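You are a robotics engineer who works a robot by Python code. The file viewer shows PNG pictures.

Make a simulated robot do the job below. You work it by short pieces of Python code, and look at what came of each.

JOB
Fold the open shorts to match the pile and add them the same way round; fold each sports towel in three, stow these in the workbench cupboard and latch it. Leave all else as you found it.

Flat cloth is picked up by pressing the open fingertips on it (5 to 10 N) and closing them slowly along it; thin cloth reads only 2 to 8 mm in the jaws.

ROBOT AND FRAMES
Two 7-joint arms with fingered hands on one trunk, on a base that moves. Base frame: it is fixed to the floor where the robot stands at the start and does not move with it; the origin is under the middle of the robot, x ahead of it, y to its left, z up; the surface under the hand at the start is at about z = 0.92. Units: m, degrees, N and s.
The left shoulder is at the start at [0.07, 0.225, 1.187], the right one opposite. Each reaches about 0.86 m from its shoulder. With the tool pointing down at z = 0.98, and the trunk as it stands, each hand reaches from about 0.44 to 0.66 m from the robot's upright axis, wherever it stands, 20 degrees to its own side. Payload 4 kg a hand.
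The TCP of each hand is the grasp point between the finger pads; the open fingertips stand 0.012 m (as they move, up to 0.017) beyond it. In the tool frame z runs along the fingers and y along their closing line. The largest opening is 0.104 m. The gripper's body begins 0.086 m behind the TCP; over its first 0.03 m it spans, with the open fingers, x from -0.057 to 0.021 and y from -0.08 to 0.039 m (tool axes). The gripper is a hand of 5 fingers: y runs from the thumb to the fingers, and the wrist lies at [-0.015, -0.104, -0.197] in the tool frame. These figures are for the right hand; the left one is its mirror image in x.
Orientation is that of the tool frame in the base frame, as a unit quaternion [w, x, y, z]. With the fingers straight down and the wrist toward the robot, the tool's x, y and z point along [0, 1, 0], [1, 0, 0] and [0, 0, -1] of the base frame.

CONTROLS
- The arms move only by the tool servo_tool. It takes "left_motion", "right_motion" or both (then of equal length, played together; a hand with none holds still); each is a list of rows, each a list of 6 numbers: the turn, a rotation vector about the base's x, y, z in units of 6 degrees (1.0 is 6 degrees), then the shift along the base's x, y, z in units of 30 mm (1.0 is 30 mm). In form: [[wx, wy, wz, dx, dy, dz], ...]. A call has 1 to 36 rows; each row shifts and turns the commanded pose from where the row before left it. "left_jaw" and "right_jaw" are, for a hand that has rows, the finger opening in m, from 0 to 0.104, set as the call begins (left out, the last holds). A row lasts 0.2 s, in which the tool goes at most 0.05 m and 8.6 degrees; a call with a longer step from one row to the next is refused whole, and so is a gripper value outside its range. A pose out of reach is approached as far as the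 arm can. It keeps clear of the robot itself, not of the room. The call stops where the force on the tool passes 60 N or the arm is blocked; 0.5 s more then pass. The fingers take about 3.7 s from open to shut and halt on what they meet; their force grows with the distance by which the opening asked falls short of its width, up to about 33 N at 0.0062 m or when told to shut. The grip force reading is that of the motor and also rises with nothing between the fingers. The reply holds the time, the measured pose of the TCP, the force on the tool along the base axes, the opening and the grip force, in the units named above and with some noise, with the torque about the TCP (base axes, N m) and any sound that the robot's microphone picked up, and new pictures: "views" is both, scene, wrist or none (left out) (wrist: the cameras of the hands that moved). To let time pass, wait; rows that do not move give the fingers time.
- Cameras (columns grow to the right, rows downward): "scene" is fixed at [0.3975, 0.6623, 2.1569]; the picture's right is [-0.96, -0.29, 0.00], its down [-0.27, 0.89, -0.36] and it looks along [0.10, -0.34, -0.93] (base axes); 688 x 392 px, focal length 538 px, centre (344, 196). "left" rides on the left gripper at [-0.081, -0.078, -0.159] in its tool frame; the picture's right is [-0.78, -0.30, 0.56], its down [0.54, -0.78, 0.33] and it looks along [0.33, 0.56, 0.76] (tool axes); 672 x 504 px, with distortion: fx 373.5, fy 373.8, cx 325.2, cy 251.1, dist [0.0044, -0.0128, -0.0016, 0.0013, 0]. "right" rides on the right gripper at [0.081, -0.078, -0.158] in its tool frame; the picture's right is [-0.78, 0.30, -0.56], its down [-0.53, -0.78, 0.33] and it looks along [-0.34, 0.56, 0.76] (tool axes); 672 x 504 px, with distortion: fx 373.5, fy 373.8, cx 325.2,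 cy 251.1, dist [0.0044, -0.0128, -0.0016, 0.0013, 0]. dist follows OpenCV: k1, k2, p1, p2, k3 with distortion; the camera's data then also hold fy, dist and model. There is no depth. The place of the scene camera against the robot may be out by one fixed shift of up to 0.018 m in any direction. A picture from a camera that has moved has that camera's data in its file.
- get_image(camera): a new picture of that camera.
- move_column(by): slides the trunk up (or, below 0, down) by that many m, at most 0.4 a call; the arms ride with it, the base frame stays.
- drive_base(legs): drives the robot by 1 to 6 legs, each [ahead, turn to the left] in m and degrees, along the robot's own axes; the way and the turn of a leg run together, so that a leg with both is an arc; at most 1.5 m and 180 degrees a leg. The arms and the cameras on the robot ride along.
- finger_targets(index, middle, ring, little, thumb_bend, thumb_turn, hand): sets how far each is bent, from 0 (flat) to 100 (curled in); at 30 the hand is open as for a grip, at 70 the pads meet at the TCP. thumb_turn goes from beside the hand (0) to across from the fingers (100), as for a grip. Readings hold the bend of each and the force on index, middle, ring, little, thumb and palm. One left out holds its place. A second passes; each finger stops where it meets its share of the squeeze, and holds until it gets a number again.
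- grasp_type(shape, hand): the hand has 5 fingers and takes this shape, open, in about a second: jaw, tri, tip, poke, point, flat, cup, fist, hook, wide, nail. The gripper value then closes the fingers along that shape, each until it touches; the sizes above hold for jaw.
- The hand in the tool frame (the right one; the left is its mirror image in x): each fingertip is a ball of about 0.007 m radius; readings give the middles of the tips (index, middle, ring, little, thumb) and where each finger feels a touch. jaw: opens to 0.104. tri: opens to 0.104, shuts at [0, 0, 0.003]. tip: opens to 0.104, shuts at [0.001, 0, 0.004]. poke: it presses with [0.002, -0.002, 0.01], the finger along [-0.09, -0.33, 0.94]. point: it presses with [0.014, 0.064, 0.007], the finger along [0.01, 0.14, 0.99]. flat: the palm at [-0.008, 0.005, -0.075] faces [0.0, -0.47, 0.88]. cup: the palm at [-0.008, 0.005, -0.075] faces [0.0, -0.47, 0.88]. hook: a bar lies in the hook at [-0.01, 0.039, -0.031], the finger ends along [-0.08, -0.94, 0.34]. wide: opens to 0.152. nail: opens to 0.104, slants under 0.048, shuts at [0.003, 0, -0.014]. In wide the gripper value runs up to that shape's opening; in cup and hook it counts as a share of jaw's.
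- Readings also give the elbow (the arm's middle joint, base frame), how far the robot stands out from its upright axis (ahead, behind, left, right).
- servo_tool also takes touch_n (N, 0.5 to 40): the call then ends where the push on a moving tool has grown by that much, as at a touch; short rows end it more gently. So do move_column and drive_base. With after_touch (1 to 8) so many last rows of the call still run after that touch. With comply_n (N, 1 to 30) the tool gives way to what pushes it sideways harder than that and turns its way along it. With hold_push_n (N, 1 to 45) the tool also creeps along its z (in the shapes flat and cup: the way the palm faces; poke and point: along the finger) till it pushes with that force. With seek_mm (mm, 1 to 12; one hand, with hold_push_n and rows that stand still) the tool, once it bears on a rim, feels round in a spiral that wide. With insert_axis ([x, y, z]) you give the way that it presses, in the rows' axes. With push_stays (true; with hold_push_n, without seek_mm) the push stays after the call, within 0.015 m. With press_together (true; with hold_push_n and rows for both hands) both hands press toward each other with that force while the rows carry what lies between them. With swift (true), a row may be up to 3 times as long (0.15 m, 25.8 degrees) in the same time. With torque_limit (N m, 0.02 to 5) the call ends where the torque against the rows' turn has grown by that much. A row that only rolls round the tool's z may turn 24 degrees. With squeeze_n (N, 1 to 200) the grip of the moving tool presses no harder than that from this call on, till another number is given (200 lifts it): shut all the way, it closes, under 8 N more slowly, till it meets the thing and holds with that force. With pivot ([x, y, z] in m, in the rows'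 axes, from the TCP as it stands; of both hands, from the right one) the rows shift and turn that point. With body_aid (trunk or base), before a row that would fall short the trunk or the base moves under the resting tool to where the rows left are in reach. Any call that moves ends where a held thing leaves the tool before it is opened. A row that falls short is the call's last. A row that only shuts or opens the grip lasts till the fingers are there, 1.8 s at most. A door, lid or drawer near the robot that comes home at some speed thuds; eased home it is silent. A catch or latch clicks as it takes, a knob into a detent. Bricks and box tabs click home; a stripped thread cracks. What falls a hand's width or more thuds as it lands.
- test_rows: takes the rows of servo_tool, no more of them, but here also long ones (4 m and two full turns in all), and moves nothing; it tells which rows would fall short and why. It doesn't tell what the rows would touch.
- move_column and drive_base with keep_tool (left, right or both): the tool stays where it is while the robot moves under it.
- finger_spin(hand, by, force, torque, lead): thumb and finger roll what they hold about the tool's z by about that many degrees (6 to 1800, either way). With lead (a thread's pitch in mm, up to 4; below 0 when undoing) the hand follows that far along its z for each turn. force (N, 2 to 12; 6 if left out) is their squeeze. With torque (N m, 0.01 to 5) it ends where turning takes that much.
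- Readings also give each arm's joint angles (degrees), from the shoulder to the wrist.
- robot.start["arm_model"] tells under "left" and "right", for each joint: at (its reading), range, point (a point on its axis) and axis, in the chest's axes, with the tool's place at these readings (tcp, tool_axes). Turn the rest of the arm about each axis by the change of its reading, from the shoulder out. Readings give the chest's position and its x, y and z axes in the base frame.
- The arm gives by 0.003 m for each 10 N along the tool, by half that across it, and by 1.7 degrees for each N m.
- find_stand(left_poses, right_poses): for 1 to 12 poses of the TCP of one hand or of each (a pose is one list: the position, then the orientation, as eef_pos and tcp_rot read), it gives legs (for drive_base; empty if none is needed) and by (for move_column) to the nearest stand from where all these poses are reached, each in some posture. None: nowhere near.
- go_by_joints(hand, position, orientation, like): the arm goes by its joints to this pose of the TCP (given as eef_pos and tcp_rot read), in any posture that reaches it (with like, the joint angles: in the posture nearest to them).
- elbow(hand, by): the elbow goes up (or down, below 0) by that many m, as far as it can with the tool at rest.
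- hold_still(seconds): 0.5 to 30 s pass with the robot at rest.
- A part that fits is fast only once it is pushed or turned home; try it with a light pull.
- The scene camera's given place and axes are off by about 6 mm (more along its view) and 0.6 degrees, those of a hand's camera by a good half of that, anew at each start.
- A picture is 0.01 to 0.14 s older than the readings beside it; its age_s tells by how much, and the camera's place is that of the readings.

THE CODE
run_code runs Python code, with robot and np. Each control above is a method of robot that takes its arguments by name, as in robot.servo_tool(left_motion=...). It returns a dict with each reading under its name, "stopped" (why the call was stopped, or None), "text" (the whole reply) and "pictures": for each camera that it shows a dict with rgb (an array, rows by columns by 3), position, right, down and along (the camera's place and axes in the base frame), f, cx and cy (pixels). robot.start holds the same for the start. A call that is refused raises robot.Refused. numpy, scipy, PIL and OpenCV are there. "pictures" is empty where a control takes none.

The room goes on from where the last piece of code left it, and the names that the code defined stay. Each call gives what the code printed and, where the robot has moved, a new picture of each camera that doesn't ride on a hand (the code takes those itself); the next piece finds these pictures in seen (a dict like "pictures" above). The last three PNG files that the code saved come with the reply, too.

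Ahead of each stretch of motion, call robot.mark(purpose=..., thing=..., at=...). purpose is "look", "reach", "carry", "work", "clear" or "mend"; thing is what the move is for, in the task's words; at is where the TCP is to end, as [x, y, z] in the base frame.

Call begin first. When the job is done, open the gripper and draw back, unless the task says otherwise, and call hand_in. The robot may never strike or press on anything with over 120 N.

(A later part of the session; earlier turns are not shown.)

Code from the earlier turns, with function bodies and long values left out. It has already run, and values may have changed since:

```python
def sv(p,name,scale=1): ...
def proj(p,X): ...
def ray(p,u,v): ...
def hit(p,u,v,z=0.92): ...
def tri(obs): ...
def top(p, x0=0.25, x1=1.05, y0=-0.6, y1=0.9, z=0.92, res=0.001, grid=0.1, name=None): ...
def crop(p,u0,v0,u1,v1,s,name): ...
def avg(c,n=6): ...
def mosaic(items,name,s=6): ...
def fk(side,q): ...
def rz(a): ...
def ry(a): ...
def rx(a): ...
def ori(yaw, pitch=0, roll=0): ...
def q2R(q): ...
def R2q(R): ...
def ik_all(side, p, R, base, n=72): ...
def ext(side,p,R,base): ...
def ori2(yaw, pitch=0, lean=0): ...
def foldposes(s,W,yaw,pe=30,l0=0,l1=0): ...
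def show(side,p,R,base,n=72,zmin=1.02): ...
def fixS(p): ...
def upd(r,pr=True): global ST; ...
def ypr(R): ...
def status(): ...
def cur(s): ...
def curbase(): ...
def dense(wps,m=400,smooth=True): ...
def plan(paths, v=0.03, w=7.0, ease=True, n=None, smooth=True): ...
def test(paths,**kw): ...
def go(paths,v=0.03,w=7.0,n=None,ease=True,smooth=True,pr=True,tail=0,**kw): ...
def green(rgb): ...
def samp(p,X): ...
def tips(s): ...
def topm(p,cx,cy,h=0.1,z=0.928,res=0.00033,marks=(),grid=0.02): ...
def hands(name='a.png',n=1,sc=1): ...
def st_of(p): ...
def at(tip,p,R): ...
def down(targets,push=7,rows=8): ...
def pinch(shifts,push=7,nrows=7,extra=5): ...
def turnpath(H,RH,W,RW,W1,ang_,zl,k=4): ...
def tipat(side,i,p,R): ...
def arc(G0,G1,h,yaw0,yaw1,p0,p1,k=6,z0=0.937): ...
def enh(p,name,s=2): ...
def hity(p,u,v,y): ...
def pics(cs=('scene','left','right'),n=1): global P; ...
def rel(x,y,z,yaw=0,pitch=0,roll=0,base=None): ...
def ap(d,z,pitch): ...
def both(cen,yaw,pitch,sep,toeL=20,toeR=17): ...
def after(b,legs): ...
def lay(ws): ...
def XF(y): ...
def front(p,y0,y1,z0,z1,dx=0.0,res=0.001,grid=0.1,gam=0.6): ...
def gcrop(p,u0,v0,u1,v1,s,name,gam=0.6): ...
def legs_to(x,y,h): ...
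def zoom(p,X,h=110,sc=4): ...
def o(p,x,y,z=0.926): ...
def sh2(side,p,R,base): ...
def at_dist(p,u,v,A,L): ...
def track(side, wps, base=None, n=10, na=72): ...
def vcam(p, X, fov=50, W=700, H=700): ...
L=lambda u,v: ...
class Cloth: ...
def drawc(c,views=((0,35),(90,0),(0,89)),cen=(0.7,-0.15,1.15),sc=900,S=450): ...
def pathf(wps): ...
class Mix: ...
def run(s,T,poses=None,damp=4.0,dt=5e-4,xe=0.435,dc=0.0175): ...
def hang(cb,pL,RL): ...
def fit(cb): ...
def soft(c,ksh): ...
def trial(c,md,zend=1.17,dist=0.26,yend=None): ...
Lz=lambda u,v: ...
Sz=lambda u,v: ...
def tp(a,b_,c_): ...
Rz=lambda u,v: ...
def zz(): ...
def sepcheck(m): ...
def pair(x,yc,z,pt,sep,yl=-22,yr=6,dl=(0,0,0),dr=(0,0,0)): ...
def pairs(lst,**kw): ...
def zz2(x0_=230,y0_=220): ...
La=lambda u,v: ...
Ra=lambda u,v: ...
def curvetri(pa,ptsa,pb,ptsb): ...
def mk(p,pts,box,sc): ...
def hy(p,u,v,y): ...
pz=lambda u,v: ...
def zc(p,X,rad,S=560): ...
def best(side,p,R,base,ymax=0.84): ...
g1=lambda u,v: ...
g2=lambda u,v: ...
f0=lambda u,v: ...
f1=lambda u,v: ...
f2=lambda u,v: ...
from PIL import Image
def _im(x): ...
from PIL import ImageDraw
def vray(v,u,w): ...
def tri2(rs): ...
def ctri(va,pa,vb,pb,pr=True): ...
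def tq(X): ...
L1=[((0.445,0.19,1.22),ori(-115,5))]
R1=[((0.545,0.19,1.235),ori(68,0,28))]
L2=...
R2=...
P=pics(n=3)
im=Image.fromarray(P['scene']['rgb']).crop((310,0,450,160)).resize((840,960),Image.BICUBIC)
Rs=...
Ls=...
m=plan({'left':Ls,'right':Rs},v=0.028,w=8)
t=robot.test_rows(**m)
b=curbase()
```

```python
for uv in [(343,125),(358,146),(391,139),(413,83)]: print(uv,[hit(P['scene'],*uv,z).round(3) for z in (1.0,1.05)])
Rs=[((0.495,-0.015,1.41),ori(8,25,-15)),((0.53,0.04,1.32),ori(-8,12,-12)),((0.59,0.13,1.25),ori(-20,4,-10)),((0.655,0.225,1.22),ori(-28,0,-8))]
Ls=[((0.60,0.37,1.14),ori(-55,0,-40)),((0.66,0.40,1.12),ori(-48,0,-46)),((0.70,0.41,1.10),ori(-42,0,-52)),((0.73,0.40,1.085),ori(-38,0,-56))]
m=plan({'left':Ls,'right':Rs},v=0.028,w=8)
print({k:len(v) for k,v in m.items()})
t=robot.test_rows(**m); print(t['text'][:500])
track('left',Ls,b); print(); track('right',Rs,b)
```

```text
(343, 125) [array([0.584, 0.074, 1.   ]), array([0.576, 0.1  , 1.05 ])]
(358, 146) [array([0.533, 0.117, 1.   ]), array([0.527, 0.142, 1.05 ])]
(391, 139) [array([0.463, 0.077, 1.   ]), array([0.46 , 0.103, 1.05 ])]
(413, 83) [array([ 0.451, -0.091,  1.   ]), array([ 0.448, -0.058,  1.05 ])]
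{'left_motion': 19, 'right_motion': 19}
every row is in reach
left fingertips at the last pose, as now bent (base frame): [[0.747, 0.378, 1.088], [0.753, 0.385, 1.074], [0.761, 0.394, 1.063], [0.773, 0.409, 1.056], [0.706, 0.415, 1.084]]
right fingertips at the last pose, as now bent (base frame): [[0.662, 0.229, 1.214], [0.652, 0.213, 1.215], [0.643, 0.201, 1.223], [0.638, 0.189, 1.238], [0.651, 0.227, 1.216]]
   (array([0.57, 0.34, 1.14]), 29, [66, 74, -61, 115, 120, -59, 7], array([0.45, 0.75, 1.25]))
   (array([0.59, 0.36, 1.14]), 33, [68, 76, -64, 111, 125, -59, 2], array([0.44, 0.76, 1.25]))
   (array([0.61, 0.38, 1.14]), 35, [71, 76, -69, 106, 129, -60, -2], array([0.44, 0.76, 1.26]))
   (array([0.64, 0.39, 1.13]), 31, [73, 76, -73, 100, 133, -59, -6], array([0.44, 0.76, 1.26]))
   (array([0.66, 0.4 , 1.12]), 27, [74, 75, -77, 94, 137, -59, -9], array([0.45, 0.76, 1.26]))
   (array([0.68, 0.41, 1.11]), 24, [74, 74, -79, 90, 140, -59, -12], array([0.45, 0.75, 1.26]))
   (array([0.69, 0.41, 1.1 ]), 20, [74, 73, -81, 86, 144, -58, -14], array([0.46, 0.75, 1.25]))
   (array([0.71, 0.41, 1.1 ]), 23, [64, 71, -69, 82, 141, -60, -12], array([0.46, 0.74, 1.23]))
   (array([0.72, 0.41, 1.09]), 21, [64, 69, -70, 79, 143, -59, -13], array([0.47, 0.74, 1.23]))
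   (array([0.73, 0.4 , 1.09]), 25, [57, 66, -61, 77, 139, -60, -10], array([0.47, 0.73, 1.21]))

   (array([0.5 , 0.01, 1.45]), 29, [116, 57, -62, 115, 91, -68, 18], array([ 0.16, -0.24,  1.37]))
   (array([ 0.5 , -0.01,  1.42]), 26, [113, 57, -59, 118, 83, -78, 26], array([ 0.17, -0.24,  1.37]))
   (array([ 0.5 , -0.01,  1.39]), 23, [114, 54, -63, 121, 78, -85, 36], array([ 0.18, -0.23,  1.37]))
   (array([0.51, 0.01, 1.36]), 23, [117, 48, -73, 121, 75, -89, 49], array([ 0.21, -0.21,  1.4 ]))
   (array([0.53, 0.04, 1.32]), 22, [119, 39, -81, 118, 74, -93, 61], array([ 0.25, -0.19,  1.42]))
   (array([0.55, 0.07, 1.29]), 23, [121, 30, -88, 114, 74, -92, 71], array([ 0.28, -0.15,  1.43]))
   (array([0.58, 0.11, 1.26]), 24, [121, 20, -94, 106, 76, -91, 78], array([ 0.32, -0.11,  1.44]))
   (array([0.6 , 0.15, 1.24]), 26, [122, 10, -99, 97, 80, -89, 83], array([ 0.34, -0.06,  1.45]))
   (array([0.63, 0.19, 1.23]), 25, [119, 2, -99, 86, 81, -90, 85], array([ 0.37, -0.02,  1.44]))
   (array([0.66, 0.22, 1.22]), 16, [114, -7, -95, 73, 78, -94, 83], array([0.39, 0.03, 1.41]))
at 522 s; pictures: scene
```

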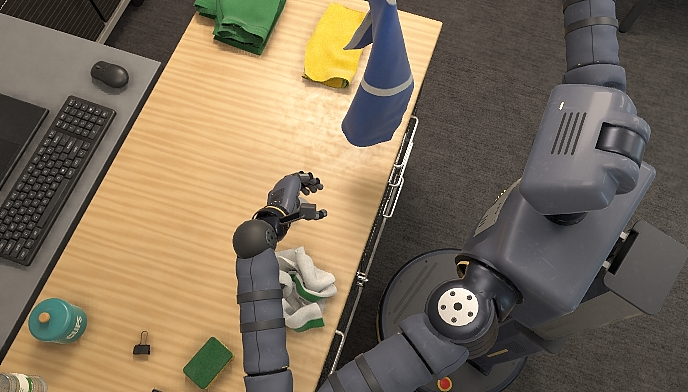

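```python
Rs=[((0.508,-0.015,1.41),ori(8,25,-15)),((0.538,0.04,1.32),ori(-8,12,-12)),((0.592,0.13,1.25),ori(-20,4,-10)),((0.655,0.225,1.22),ori(-28,0,-8))]
robot.mark(purpose='work',thing='blue sports towel (unroll it)',at=[0.655,0.225,1.22])
r=go({'left':Ls,'right':Rs},v=0.028,w=8,tail=1,left_jaw=0.03)
hands('a.png')
```

```text
t 526.6 stopped: None base [0.1042, 0.3081, -19.9] chest z 1.2816
  left [0.7293, 0.4, 1.0851] z=[-0.51 -0.65 -0.56] y=[ 0.79 -0.61 -0.01] F [-1.1, 0.7, 1.9] open 0.03 gf 0.1 ff [0.0, 0.0, 0.1, 0.0, 0.0, 0.0] q [59, 66, -63, 77, 140, -59, -10] elb [0.472, 0.728, 1.213]
  right [0.6555, 0.2247, 1.2199] z=[-0.06 -0.12 -0.99] y=[ 0.89 -0.46  0.01] F [1.5, 0.1, 1.2] open 0.0 gf 33.2 ff [0.0, 0.0, 0.1, 0.1, 0.0, 0.1] q [110, -7, -91, 73, 72, -97, 82] elb [0.399, 0.024, 1.395]
at 529 s; pictures: scene, a.png
```

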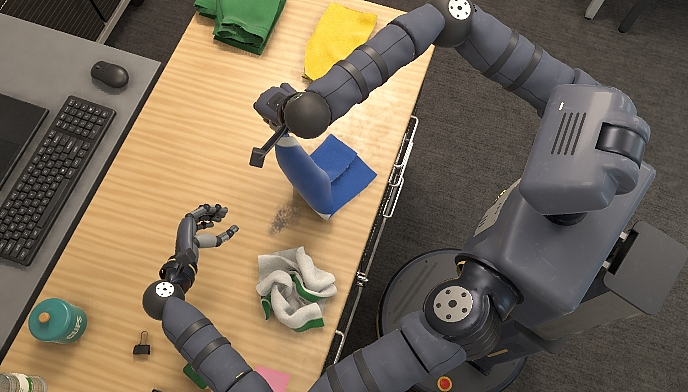

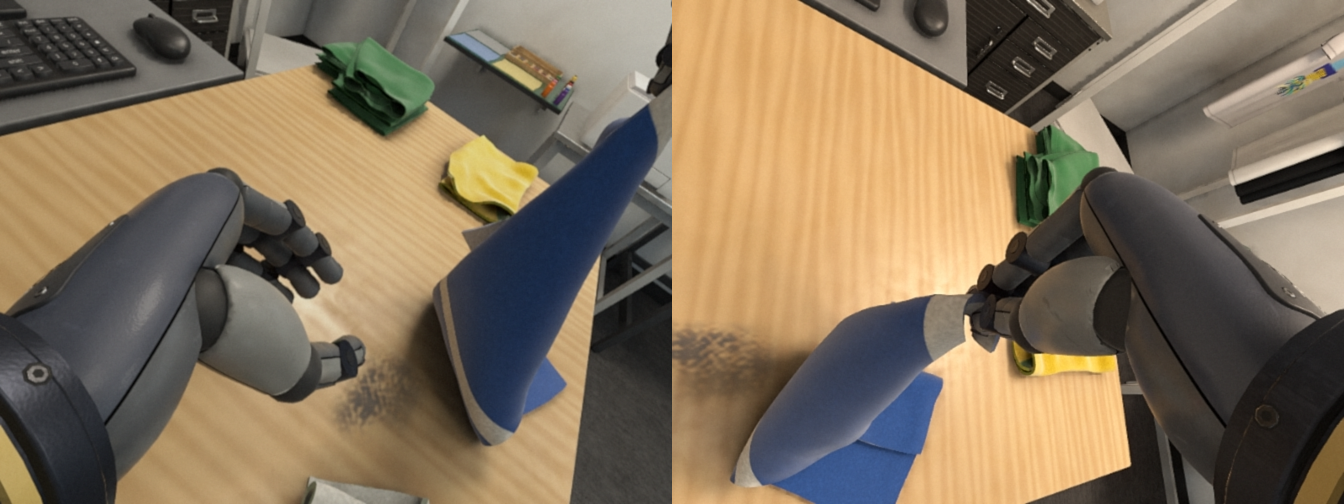

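```python
P=pics(n=3)
X=np.array([0.60,0.2,1.03])
vs=[zc(P[c],X,0.2,620) for c in ('scene','left','right')]
Image.fromarray(np.hstack([_im(i) for i in vs])).save('b.png')
Image.fromarray(P['scene']['rgb']).crop((240,80,400,240)).resize((960,960),Image.BICUBIC).save('a.png')
```

```text
at 529 s; pictures: b.png, a.png
```

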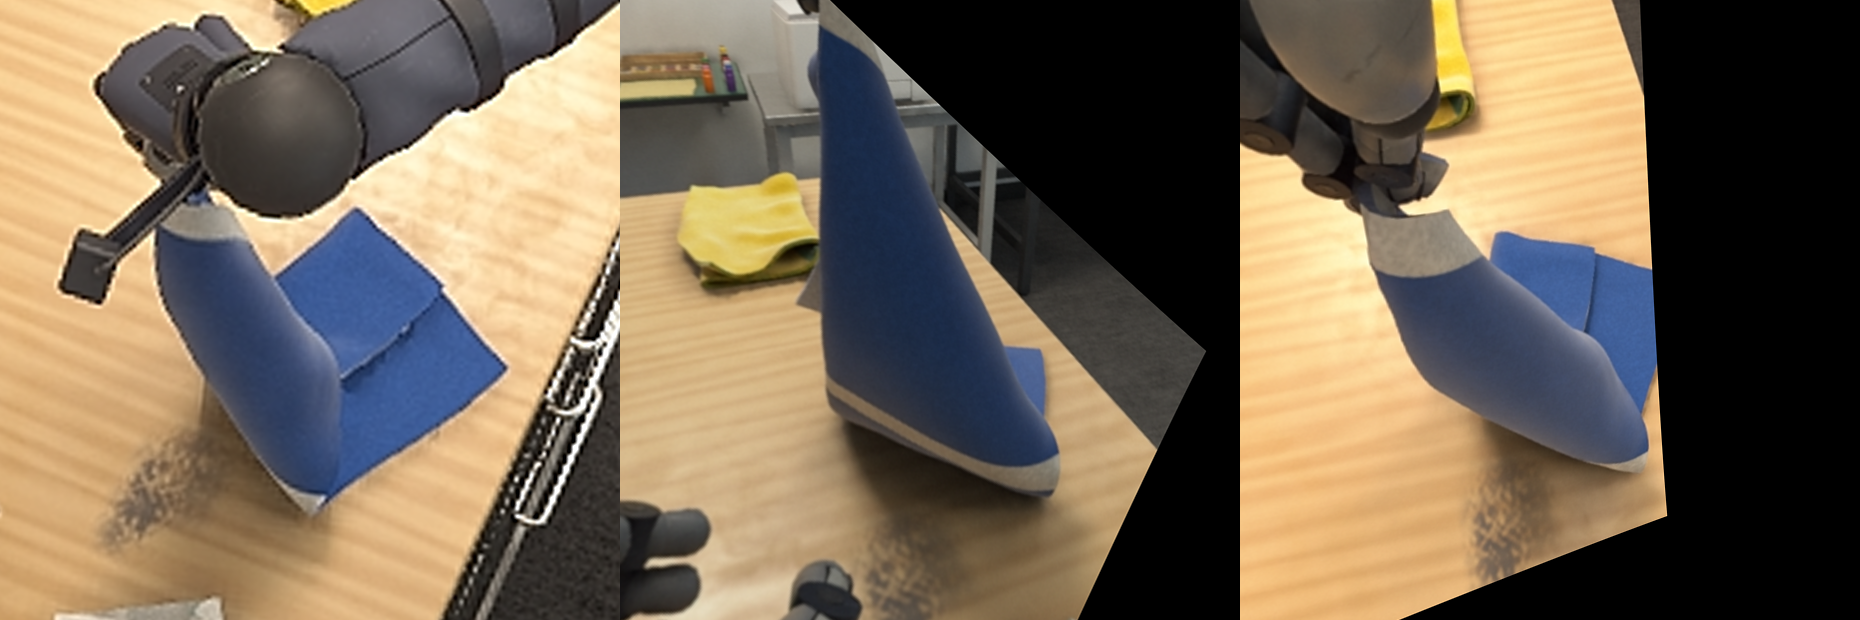

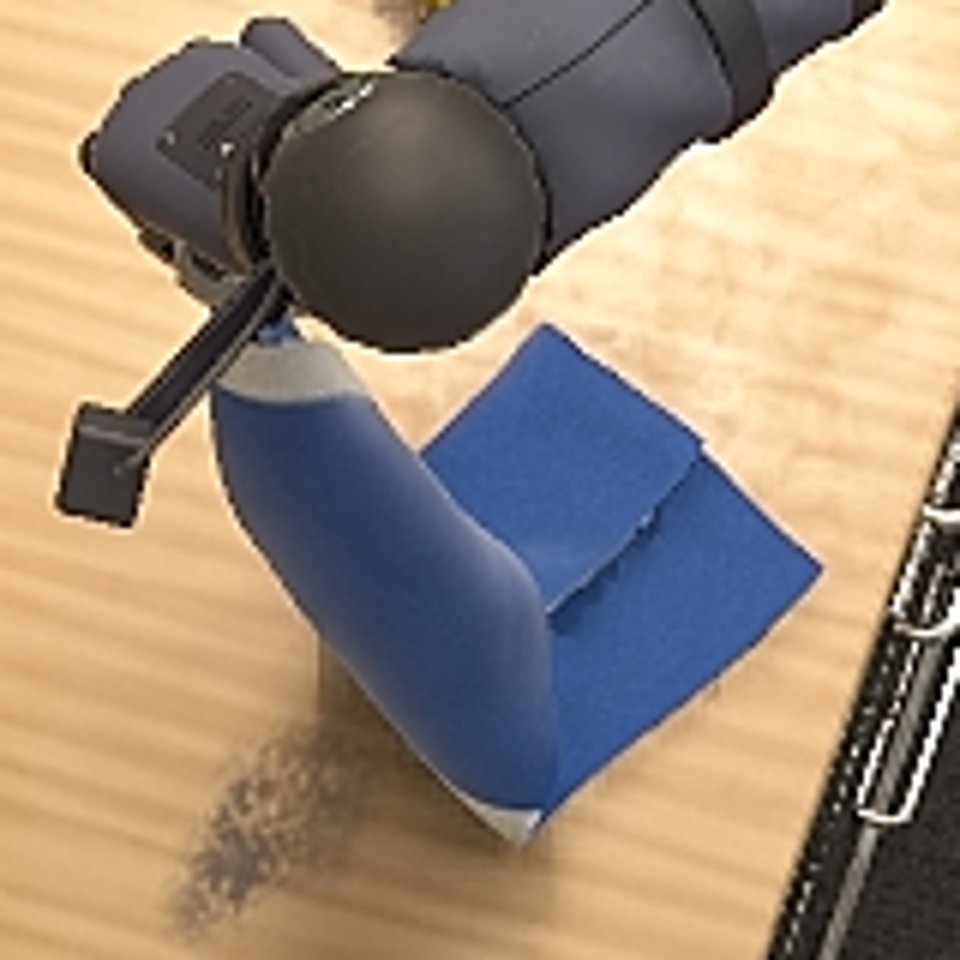

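```python
AM=robot.start['arm_model']
print([j['range'] for j in AM['right']['joints']] if 'joints' in AM['right'] else AM['right'].keys())
b=curbase()
def dinfo(R,a=55):
    d=np.cos(np.radians(a))*R[:,2]+np.sin(np.radians(a))*R[:,0]
    return np.degrees(np.arctan2(d[1],d[0])), np.degrees(np.arccos(-d[2])), np.degrees(np.arctan2(R[1,1],R[0,1])), R[2,1]
p=np.array([0.51,-0.03,1.42])
for yaw in (-40,-60,-80,-100,-120):
  for pt in (20,45,70):
    s=''
    for ro in (0,-20,-40):
        R=ori(yaw,pt,ro); h=dinfo(R)
        s+=' | ro %d d %4.0f/%2.0f %s'%(ro,h[0],h[1],sh2('right',p,R,b))
    print(yaw,pt,s)
```

```text
dict_keys(['at', 'range', 'point', 'axis', 'slides', 'tcp', 'tool_axes'])
-40 20  | ro 0 d   37/57 m21 e0.40 | ro -20 d   31/38 m17 e0.42 | ro -40 d   15/20 m15 e0.44
-40 45  | ro 0 d   24/66 m16 e0.32 | ro -20 d   17/49 m16 e0.33 | ro -40 d    2/33 m15 e0.34
-40 70  | ro 0 d   17/79 m 5 e0.26 | ro -20 d   13/62 m 4 e0.26 | ro -40 d    3/47 m 4 e0.26
-60 20  | ro 0 d   17/57 m13 e0.43 | ro -20 d   11/38 m12 e0.47 | ro -40 d   -5/20 m12 e0.49
-60 45  | ro 0 d    4/66 m10 e0.37 | ro -20 d   -3/49 m11 e0.39 | ro -40 d  -18/33 m11 e0.40
-60 70  | ro 0 d   -3/79 m17 e0.32 | ro -20 d   -7/62 m16 e0.32 | ro -40 d  -17/47 m15 e0.31
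-80 20  | ro 0 d   -3/57 m 9 e0.47 | ro -20 d   -9/38 m 7 e0.52 | ro -40 d  -25/20 m 0 e0.54
-80 45  | ro 0 d  -16/66 m 7 e0.43 | ro -20 d  -23/49 m10 e0.45 | ro -40 d  -38/33 m 6 e0.47
-80 70  | ro 0 d  -23/79 m14 e0.40 | ro -20 d  -27/62 m14 e0.39 | ro -40 d  -37/47 m12 e0.39
-100 20  | ro 0 d  -23/57 m 5 e0.52 | ro -20 d  -29/38 none e0.56 | ro -40 d  -45/20 none e0.59
-100 45  | ro 0 d  -36/66 none e0.50 | ro -20 d  -43/49 none e0.52 | ro -40 d  -58/33 none e0.53
-100 70  | ro 0 d  -43/79 m10 e0.47 | ro -20 d  -47/62 m10 e0.46 | ro -40 d  -57/47 m10 e0.46
-120 20  | ro 0 d  -43/57 none e0.57 | ro -20 d  -49/38 none e0.60 | ro -40 d  -65/20 none e0.63
-120 45  | ro 0 d  -56/66 none e0.56 | ro -20 d  -63/49 none e0.57 | ro -40 d  -78/33 none e0.59
-120 70  | ro 0 d  -63/79 m 5 e0.53 | ro -20 d  -67/62 m 4 e0.53 | ro -40 d  -77/47 m 4 e0.53
at 529 s; pictures: none, as the robot has not moved
```

```python
Ra=[((0.60,0.14,1.34),ori(-42,30,-18)),((0.545,0.05,1.43),ori(-62,55,-28)),((0.52,0.01,1.465),ori(-76,68,-32))]
Rb=[((0.515,0.01,1.40),ori(-76,68,-32)),((0.54,0.07,1.32),ori(-60,50,-25)),((0.585,0.16,1.25),ori(-38,25,-15)),((0.635,0.255,1.215),ori(-22,5,-10))]
m=plan({'right':Ra+Rb},v=0.035,w=8); print({k:len(v) for k,v in m.items()})
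t=robot.test_rows(**m); print(t['text'][:500])
track('right',Ra+Rb,b,n=16)
for w in Ra+Rb: print(np.round(dinfo(w[1]),1))
```

```text
{'right_motion': 25}
every row is in reach
right fingertips at the last pose, as now bent (base frame): [[0.641, 0.259, 1.209], [0.634, 0.243, 1.211], [0.625, 0.231, 1.219], [0.621, 0.219, 1.234], [0.631, 0.255, 1.211]]
   (array([0.63, 0.19, 1.27]), 18, [126, -5, -101, 82, 79, -97, 88], array([0.36, 0.02, 1.47]))
   (array([0.61, 0.15, 1.33]), 19, [140, -4, -111, 91, 82, -96, 92], array([0.31, 0.04, 1.53]))
   (array([0.58, 0.11, 1.37]), 19, [151, -4, -118, 96, 84, -96, 92], array([0.26, 0.05, 1.56]))
   (array([0.56, 0.07, 1.41]), 12, [155, -1, -120, 101, 78, -103, 89], array([0.24, 0.04, 1.58]))
   (array([0.54, 0.04, 1.44]), 11, [159, -2, -125, 104, 76, -104, 88], array([0.22, 0.05, 1.59]))
   (array([0.53, 0.02, 1.46]), 9, [161, -1, -128, 106, 72, -106, 85], array([0.21, 0.05, 1.59]))
   (array([0.52, 0.01, 1.46]), 7, [163, -3, -132, 107, 72, -106, 85], array([0.21, 0.07, 1.59]))
   (array([0.52, 0.01, 1.44]), 7, [161, -4, -132, 109, 73, -108, 89], array([0.22, 0.07, 1.59]))
   (array([0.52, 0.01, 1.41]), 9, [161, -8, -135, 112, 76, -106, 97], array([0.23, 0.09, 1.58]))
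   (array([0.52, 0.02, 1.37]), 11, [159, -9, -133, 113, 80, -103, 103], array([0.23, 0.09, 1.58]))
   (array([0.53, 0.06, 1.34]), 12, [157, -11, -130, 111, 84, -100, 107], array([0.25, 0.1 , 1.57]))
   (array([0.55, 0.09, 1.3 ]), 14, [149, -8, -122, 109, 82, -101, 109], array([0.28, 0.07, 1.55]))
   (array([0.57, 0.13, 1.27]), 16, [141, -5, -116, 105, 80, -99, 108], array([0.31, 0.05, 1.53]))
   (array([0.59, 0.17, 1.24]), 19, [132, -4, -109, 100, 78, -96, 104], array([0.34, 0.03, 1.5 ]))
   (array([0.61, 0.21, 1.23]), 18, [123, -5, -102, 91, 75, -96, 96], array([0.37, 0.02, 1.45]))
   (array([0.64, 0.26, 1.22]), 14, [113, -9, -93, 81, 72, -95, 85], array([0.4 , 0.04, 1.41]))
[ 23.4  43.5 -31.9   0.5]
[-11.6  47.5 -28.2   0.7]
[-28.5  52.  -23.3   0.8]
[-28.5  52.  -23.3   0.8]
[ -6.8  47.1 -33.3   0.7]
[ 31.7  44.4 -31.1   0.4]
[ 64.   45.2 -21.1   0.1]
at 529 s; pictures: scene
```

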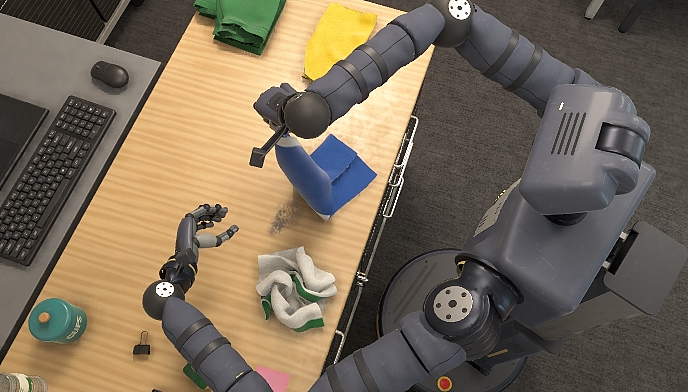

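```python
X=np.array([0.65,0.24,1.16])
vs=[zc(P[c],X,0.08,560) for c in ('scene','left','right')]
out=[]
pts=[np.array([x,y,1.16]) for x,y in [(0.65,0.24),(0.63,0.24),(0.67,0.24),(0.65,0.22),(0.65,0.26)]]+[cur('right')[0]]
for v in vs:
    im=Image.fromarray(v['rgb']); d=ImageDraw.Draw(im)
    for k,Y in enumerate(pts):
        u=proj(v,Y); d.ellipse([u[0]-3,u[1]-3,u[0]+3,u[1]+3],fill=(255,0,0)); d.text((u[0]+5,u[1]-5),str(k),fill=(255,255,0))
    out.append(np.asarray(im))
Image.fromarray(np.hstack(out)).save('b.png')
print(P['left']['position'],P['right']['position'])
```

```text
[0.721  0.5167 1.242 ] [0.6335 0.354  1.3647]
at 529 s; pictures: b.png
```

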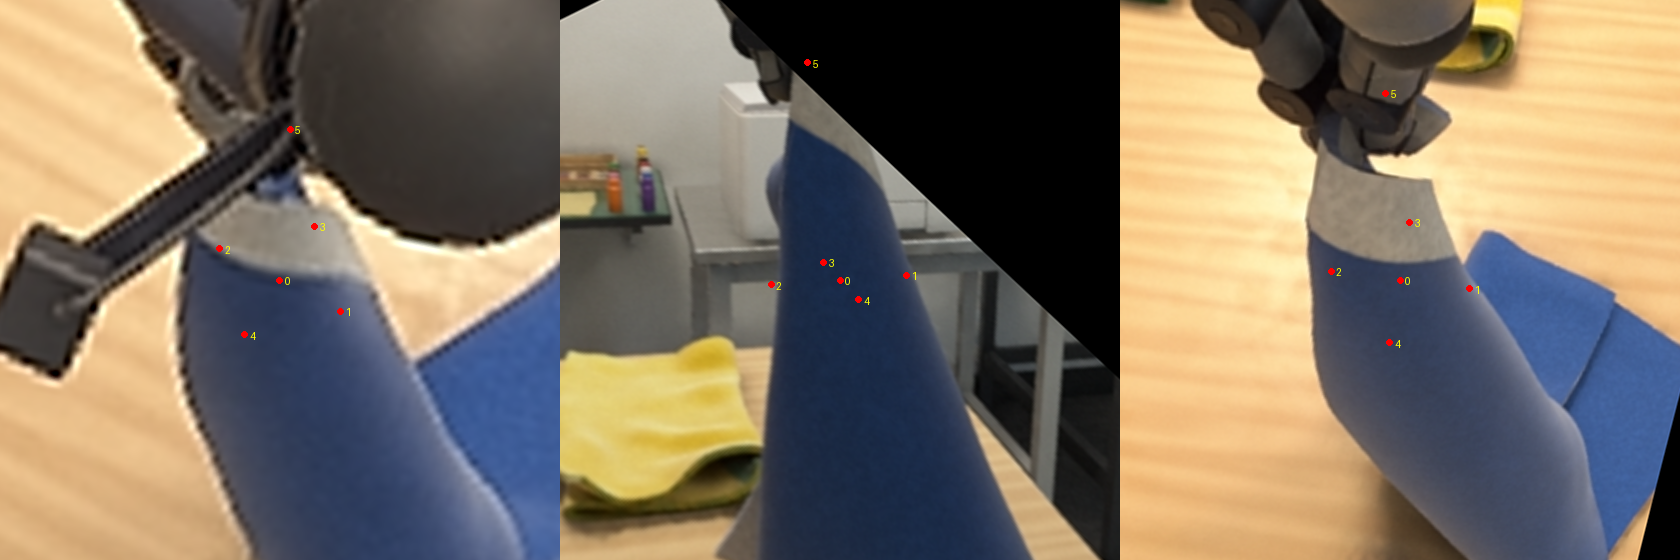

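```python
Ln=[((0.715,0.345,1.13),ori(-33,0,-72)),((0.678,0.29,1.16),ori(-30,0,-82)),((0.646,0.236,1.16),ori(-30,0,-82))]
m=plan({'left':Ln},v=0.018,w=6); t=robot.test_rows(**m); print(len(m['left_motion']),t['text'][:300])
track('left',Ln,curbase(),n=4)
if 'every row' in t['text']:
    robot.mark(purpose='mend',thing='blue sports towel (change hands)',at=[0.646,0.236,1.16])
    r=go({'left':Ln},v=0.018,w=6,left_jaw=0.075)
    hands('a.png')
```

```text
14 every row is in reach
left fingertips at the last pose, as now bent (base frame): [[0.663, 0.221, 1.165], [0.664, 0.222, 1.148], [0.668, 0.227, 1.133], [0.676, 0.239, 1.12], [0.625, 0.244, 1.159]]
   (array([0.72, 0.36, 1.12]), 24, [48, 63, -48, 82, 140, -56, 0], array([0.47, 0.72, 1.18]))
   (array([0.7 , 0.32, 1.15]), 22, [42, 62, -42, 91, 142, -47, 7], array([0.46, 0.72, 1.17]))
   (array([0.67, 0.28, 1.16]), 26, [37, 59, -39, 99, 138, -38, 14], array([0.46, 0.71, 1.15]))
   (array([0.65, 0.24, 1.16]), 37, [37, 55, -40, 105, 127, -32, 23], array([0.46, 0.7 , 1.13]))
t 532.3 stopped: None base [0.1042, 0.3081, -19.9] chest z 1.2826
  left [0.6466, 0.2356, 1.1601] z=[-0.49 -0.86 -0.14] y=[ 0.87 -0.5   0.  ] F [-2.6, 1.8, -0.4] open 0.0749 gf 0.0 ff [0.0, 0.0, 0.1, 0.0, 0.1, 0.0] q [42, 58, -47, 104, 135, -29, 17] elb [0.467, 0.706, 1.153]
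  right [0.6549, 0.2251, 1.2196] z=[-0.06 -0.12 -0.99] y=[ 0.88 -0.47  0.  ] F [0.9, 0.5, 0.7] open 0.0 gf 33.1 ff [0.1, 0.0, 0.0, 0.0, 0.0, 0.0] q [110, -7, -91, 73, 72, -98, 83] elb [0.399, 0.025, 1.395]
at 532 s; pictures: scene, a.png
```

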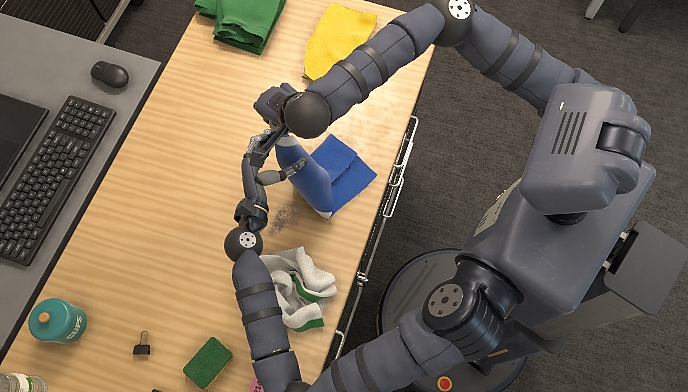

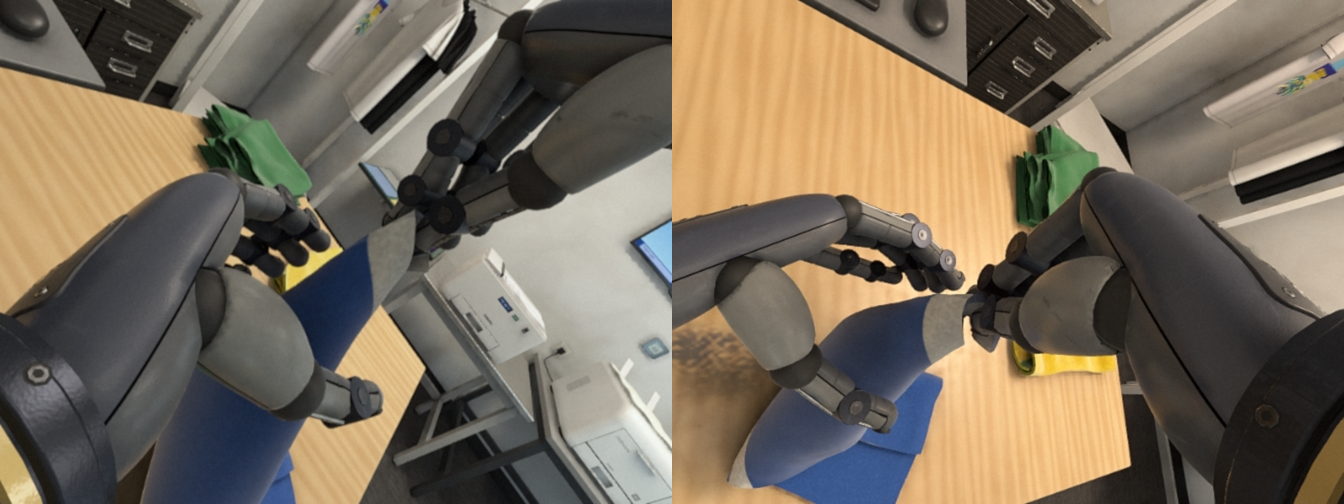

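```python
r=go({'left':[((0.647,0.238,1.166),ori(-30,0,-82))]},n=14,ease=False,left_jaw=0.0,tail=2)
hands('a.png')
```

```text
t 538.6 stopped: None base [0.1042, 0.3081, -19.9] chest z 1.2826
  left [0.6469, 0.2384, 1.165] z=[-0.49 -0.86 -0.14] y=[ 0.87 -0.5   0.  ] F [-1.8, 0.4, -1.7] open 0.0 gf 33.0 ff [0.1, 0.0, 0.0, 0.0, 0.1, 0.0] q [42, 59, -47, 105, 135, -29, 18] elb [0.466, 0.708, 1.156]
  right [0.655, 0.2252, 1.2198] z=[-0.06 -0.12 -0.99] y=[ 0.88 -0.47  0.  ] F [0.9, 0.6, 1.0] open 0.0 gf 33.4 ff [0.1, 0.0, 0.0, 0.0, 0.0, 0.0] q [110, -7, -91, 73, 72, -98, 83] elb [0.399, 0.025, 1.395]
at 539 s; pictures: scene, a.png
```

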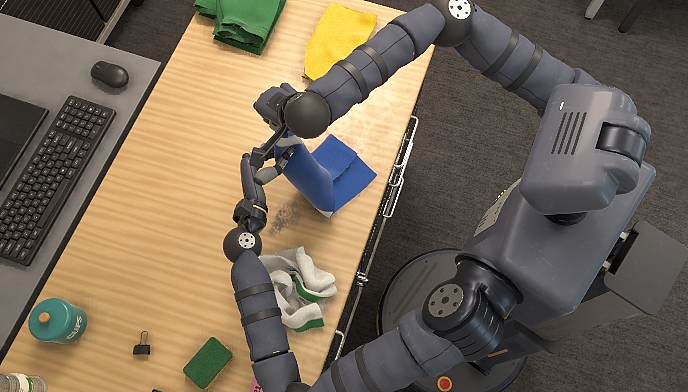

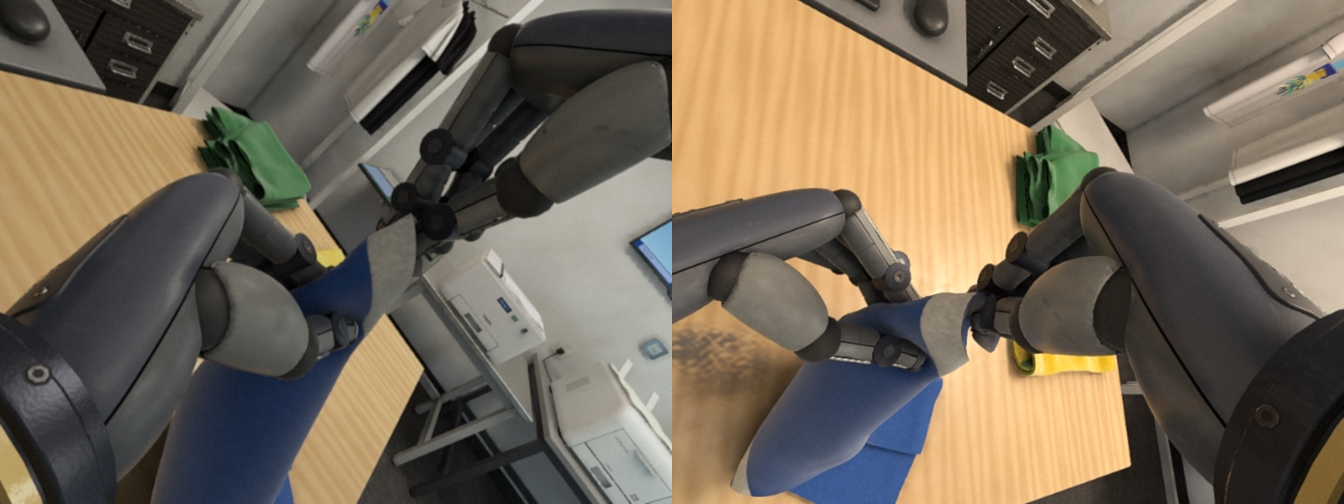

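```python
pl,Rl=cur('left')
Rp=[((0.655,0.222,1.228),ori(-28,0,-8)),((0.655,0.20,1.25),ori(-25,0,0)),((0.65,0.11,1.25),ori(-12,0,22)),((0.64,0.02,1.22),ori(3,0,45)),((0.63,-0.03,1.18),ori(12,0,60)),((0.625,-0.03,1.165),ori(18,0,68))]
Lp=[(pl,Rl),(pl,Rl),((0.64,0.24,1.18),ori(-33,0,-82)),((0.61,0.235,1.25),ori(-48,0,-82)),((0.575,0.22,1.33),ori(-65,0,-80)),((0.56,0.21,1.365),ori(-75,0,-80))]
m=plan({'left':Lp,'right':Rp},v=0.035,w=8); t=robot.test_rows(**m); print(len(m['left_motion']),t['text'][:300])
print(np.cumsum(np.array(m['left_motion'])[:,5])*0.03); print(np.cumsum(np.array(m['right_motion'])[:,4])*0.03)
track('left',Lp[2:],curbase(),n=5); track('right',Rp,curbase(),n=5)
```

```text
14 every row is in reach
left fingertips at the last pose, as now bent (base frame): [[0.555, 0.204, 1.371], [0.557, 0.206, 1.354], [0.564, 0.211, 1.339], [0.588, 0.176, 1.325], [0.554, 0.22, 1.366]]
right fingertips at the last pose, as now bent (base frame): [[0.627, -0.022, 1.17], [0.628, -0.028, 1.
[0.        0.        0.0009732 0.0049155 0.011058  0.0195534 0.0369909
 0.0601476 0.0834717 0.1136553 0.1442667 0.1732143 0.1944651 0.1999998]
[-0.0038157 -0.0175017 -0.0381228 -0.0665214 -0.0990639 -0.1272312
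 -0.1549371 -0.181656  -0.2038755 -0.2280252 -0.2479191 -0.2552004
 -0.2552004 -0.2552004]
   (array([0.64, 0.24, 1.18]), 28, [44, 59, -47, 104, 136, -32, 18], array([0.47, 0.71, 1.16]))
   (array([0.62, 0.24, 1.22]), 23, [53, 58, -51, 101, 141, -43, 18], array([0.49, 0.7 , 1.18]))
   (array([0.6 , 0.23, 1.28]), 23, [62, 51, -48, 97, 141, -57, 25], array([0.52, 0.66, 1.19]))
   (array([0.57, 0.22, 1.34]), 22, [71, 42, -46, 90, 142, -71, 29], array([0.55, 0.61, 1.21]))
   (array([0.56, 0.21, 1.36]), 23, [73, 34, -43, 83, 141, -80, 31], array([0.56, 0.57, 1.22]))
   (array([0.66, 0.22, 1.23]), 18, [113, -5, -92, 74, 76, -95, 82], array([0.39, 0.02, 1.41]))
   (array([0.65, 0.17, 1.25]), 31, [108, 13, -85, 89, 74, -84, 80], array([ 0.37, -0.08,  1.39]))
   (array([0.64, 0.05, 1.24]), 53, [88, 40, -69, 91, 92, -61, 47], array([ 0.28, -0.2 ,  1.28]))
   (array([ 0.63, -0.03,  1.19]), 44, [70, 40, -52, 70, 120, -70, 9], array([ 0.26, -0.2 ,  1.2 ]))
   (array([ 0.62, -0.03,  1.16]), 34, [67, 34, -50, 55, 130, -81, -1], array([ 0.28, -0.18,  1.18]))
at 539 s; pictures: scene
```

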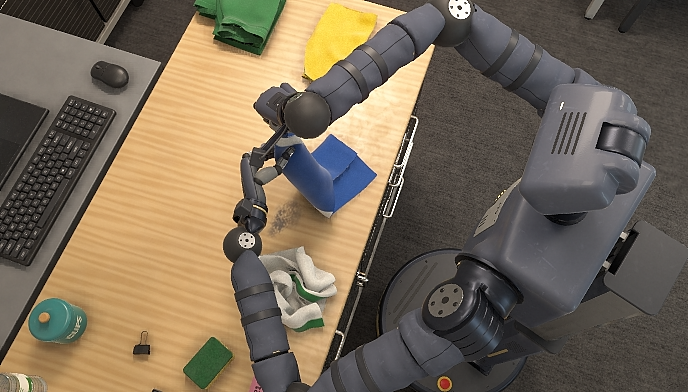

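```python
m=plan({'left':Lp,'right':Rp},n=18)
z3=[[0.0]*6]*3
robot.mark(purpose='mend',thing='blue sports towel (change hands)',at=[0.56,0.21,1.365])
r=robot.servo_tool(left_motion=z3+[list(x) for x in m['left_motion']],right_motion=z3+[list(x) for x in m['right_motion']],right_jaw=0.03); upd(r)
hands('a.png')
```

```text
t 543.9 stopped: None base [0.1042, 0.3081, -19.9] chest z 1.2826
  left [0.5595, 0.2102, 1.366] z=[-0.95 -0.26 -0.18] y=[ 0.26 -0.97 -0.  ] F [-0.9, -0.4, 0.7] open 0.0 gf 32.9 ff [0.1, 0.0, 0.0, 0.0, 0.1, 0.0] q [76, 37, -48, 84, 145, -77, 28] elb [0.562, 0.58, 1.232]
  right [0.6256, -0.031, 1.1651] z=[-0.29  0.88 -0.38] y=[0.95 0.31 0.  ] F [-0.7, -0.8, 1.3] open 0.0274 gf 0.0 ff [0.0, 0.1, 0.0, 0.0, 0.0, 0.0] q [68, 34, -52, 54, 131, -80, -2] elb [0.282, -0.181, 1.189]
at 546 s; pictures: scene, a.png
```

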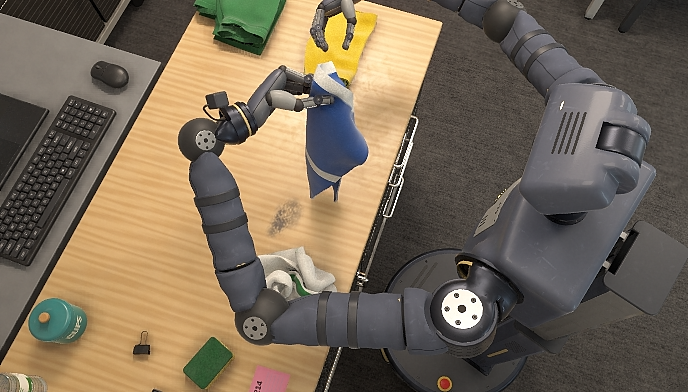

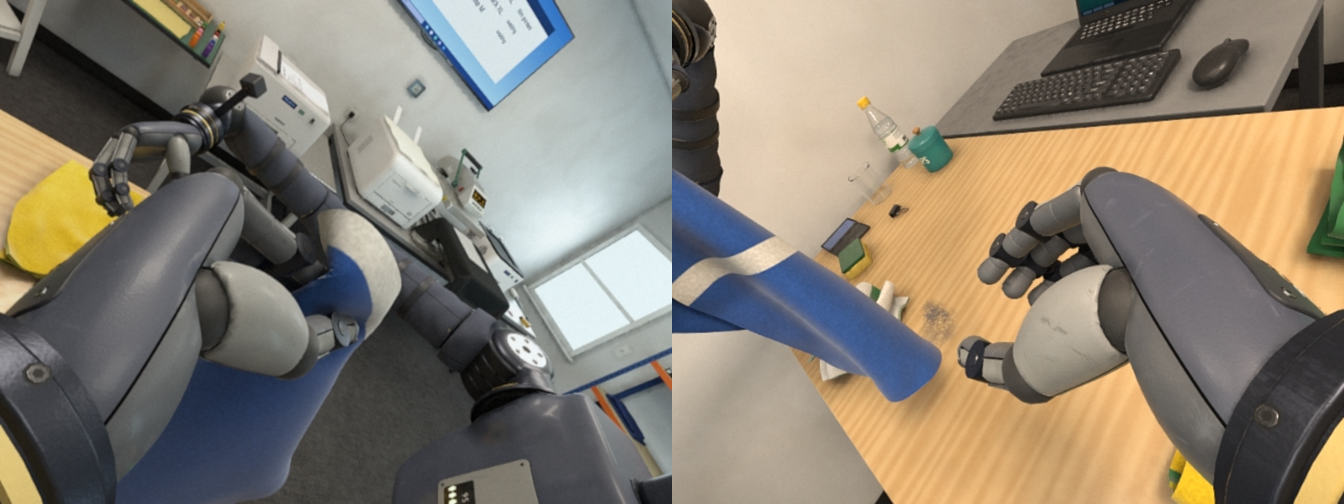

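```python
P=pics(n=3)
X=np.array([0.54,0.19,1.17])
vs=[zc(P[c],X,0.22,620) for c in ('scene','left','right')]
Image.fromarray(np.hstack([_im(i) for i in vs])).save('b.png')
Image.fromarray(P['scene']['rgb']).crop((260,50,420,210)).resize((960,960),Image.BICUBIC).save('a.png')
print(P['right']['position'],P['left']['position'])
```

```text
[ 0.5872 -0.164   1.2996] [0.6745 0.3243 1.4748]
at 551 s; pictures: b.png, a.png
```

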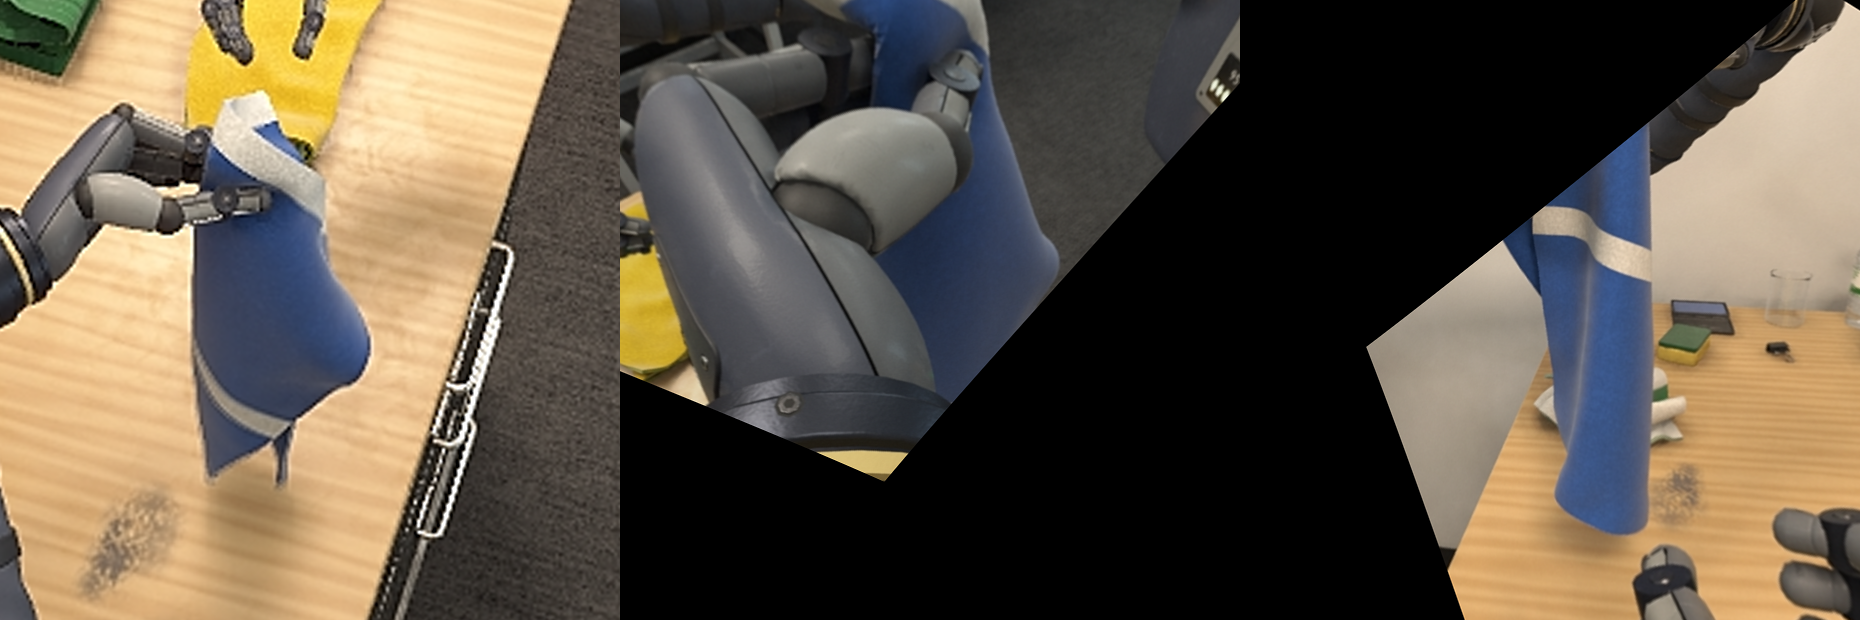

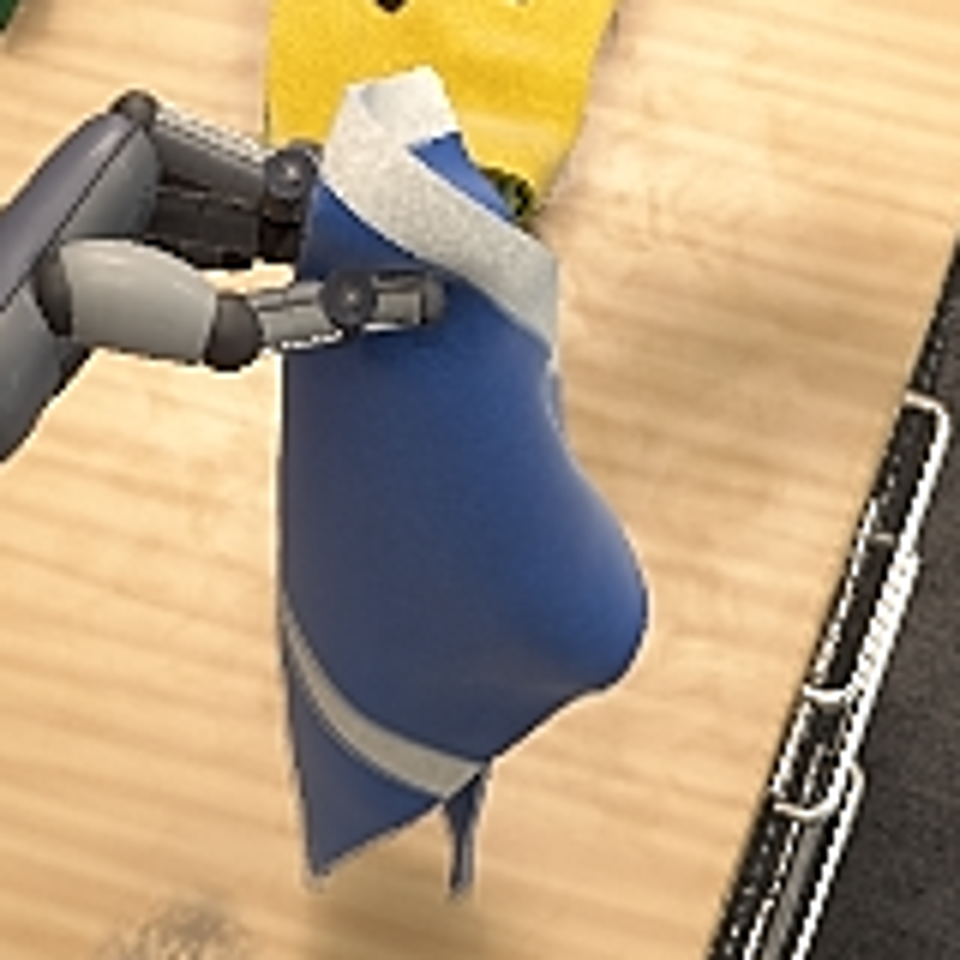

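```python
robot.mark(purpose='reach',thing='second corner of the blue sports towel',at=[0.575,0.03,1.215])
r=go({'right':[((0.575,0.03,1.215),ori(36,0,74))]},v=0.025,tail=1)
P=pics(n=2)
X=np.array([0.53,0.17,1.24])
vs=[zc(P[c],X,0.14,620) for c in ('scene','left','right')]
Image.fromarray(np.hstack([_im(i) for i in vs])).save('b.png')
hands('a.png')
```

```text
t 552.5 stopped: None base [0.1042, 0.3081, -19.9] chest z 1.2819
  left [0.5595, 0.2102, 1.3659] z=[-0.95 -0.26 -0.18] y=[ 0.26 -0.96 -0.  ] F [-0.8, 0.0, 0.7] open 0.0 gf 33.2 ff [0.0, 0.0, 0.0, 0.0, 0.0, 0.1] q [77, 37, -48, 84, 145, -77, 28] elb [0.562, 0.58, 1.232]
  right [0.575, 0.0303, 1.2153] z=[-0.56  0.78 -0.28] y=[ 0.81  0.59 -0.  ] F [-0.3, 0.5, 0.7] open 0.0274 gf 0.0 ff [0.0, 0.1, 0.0, 0.0, 0.0, 0.1] q [70, 31, -53, 60, 139, -91, 3] elb [0.3, -0.169, 1.195]
at 553 s; pictures: scene, b.png, a.png
```

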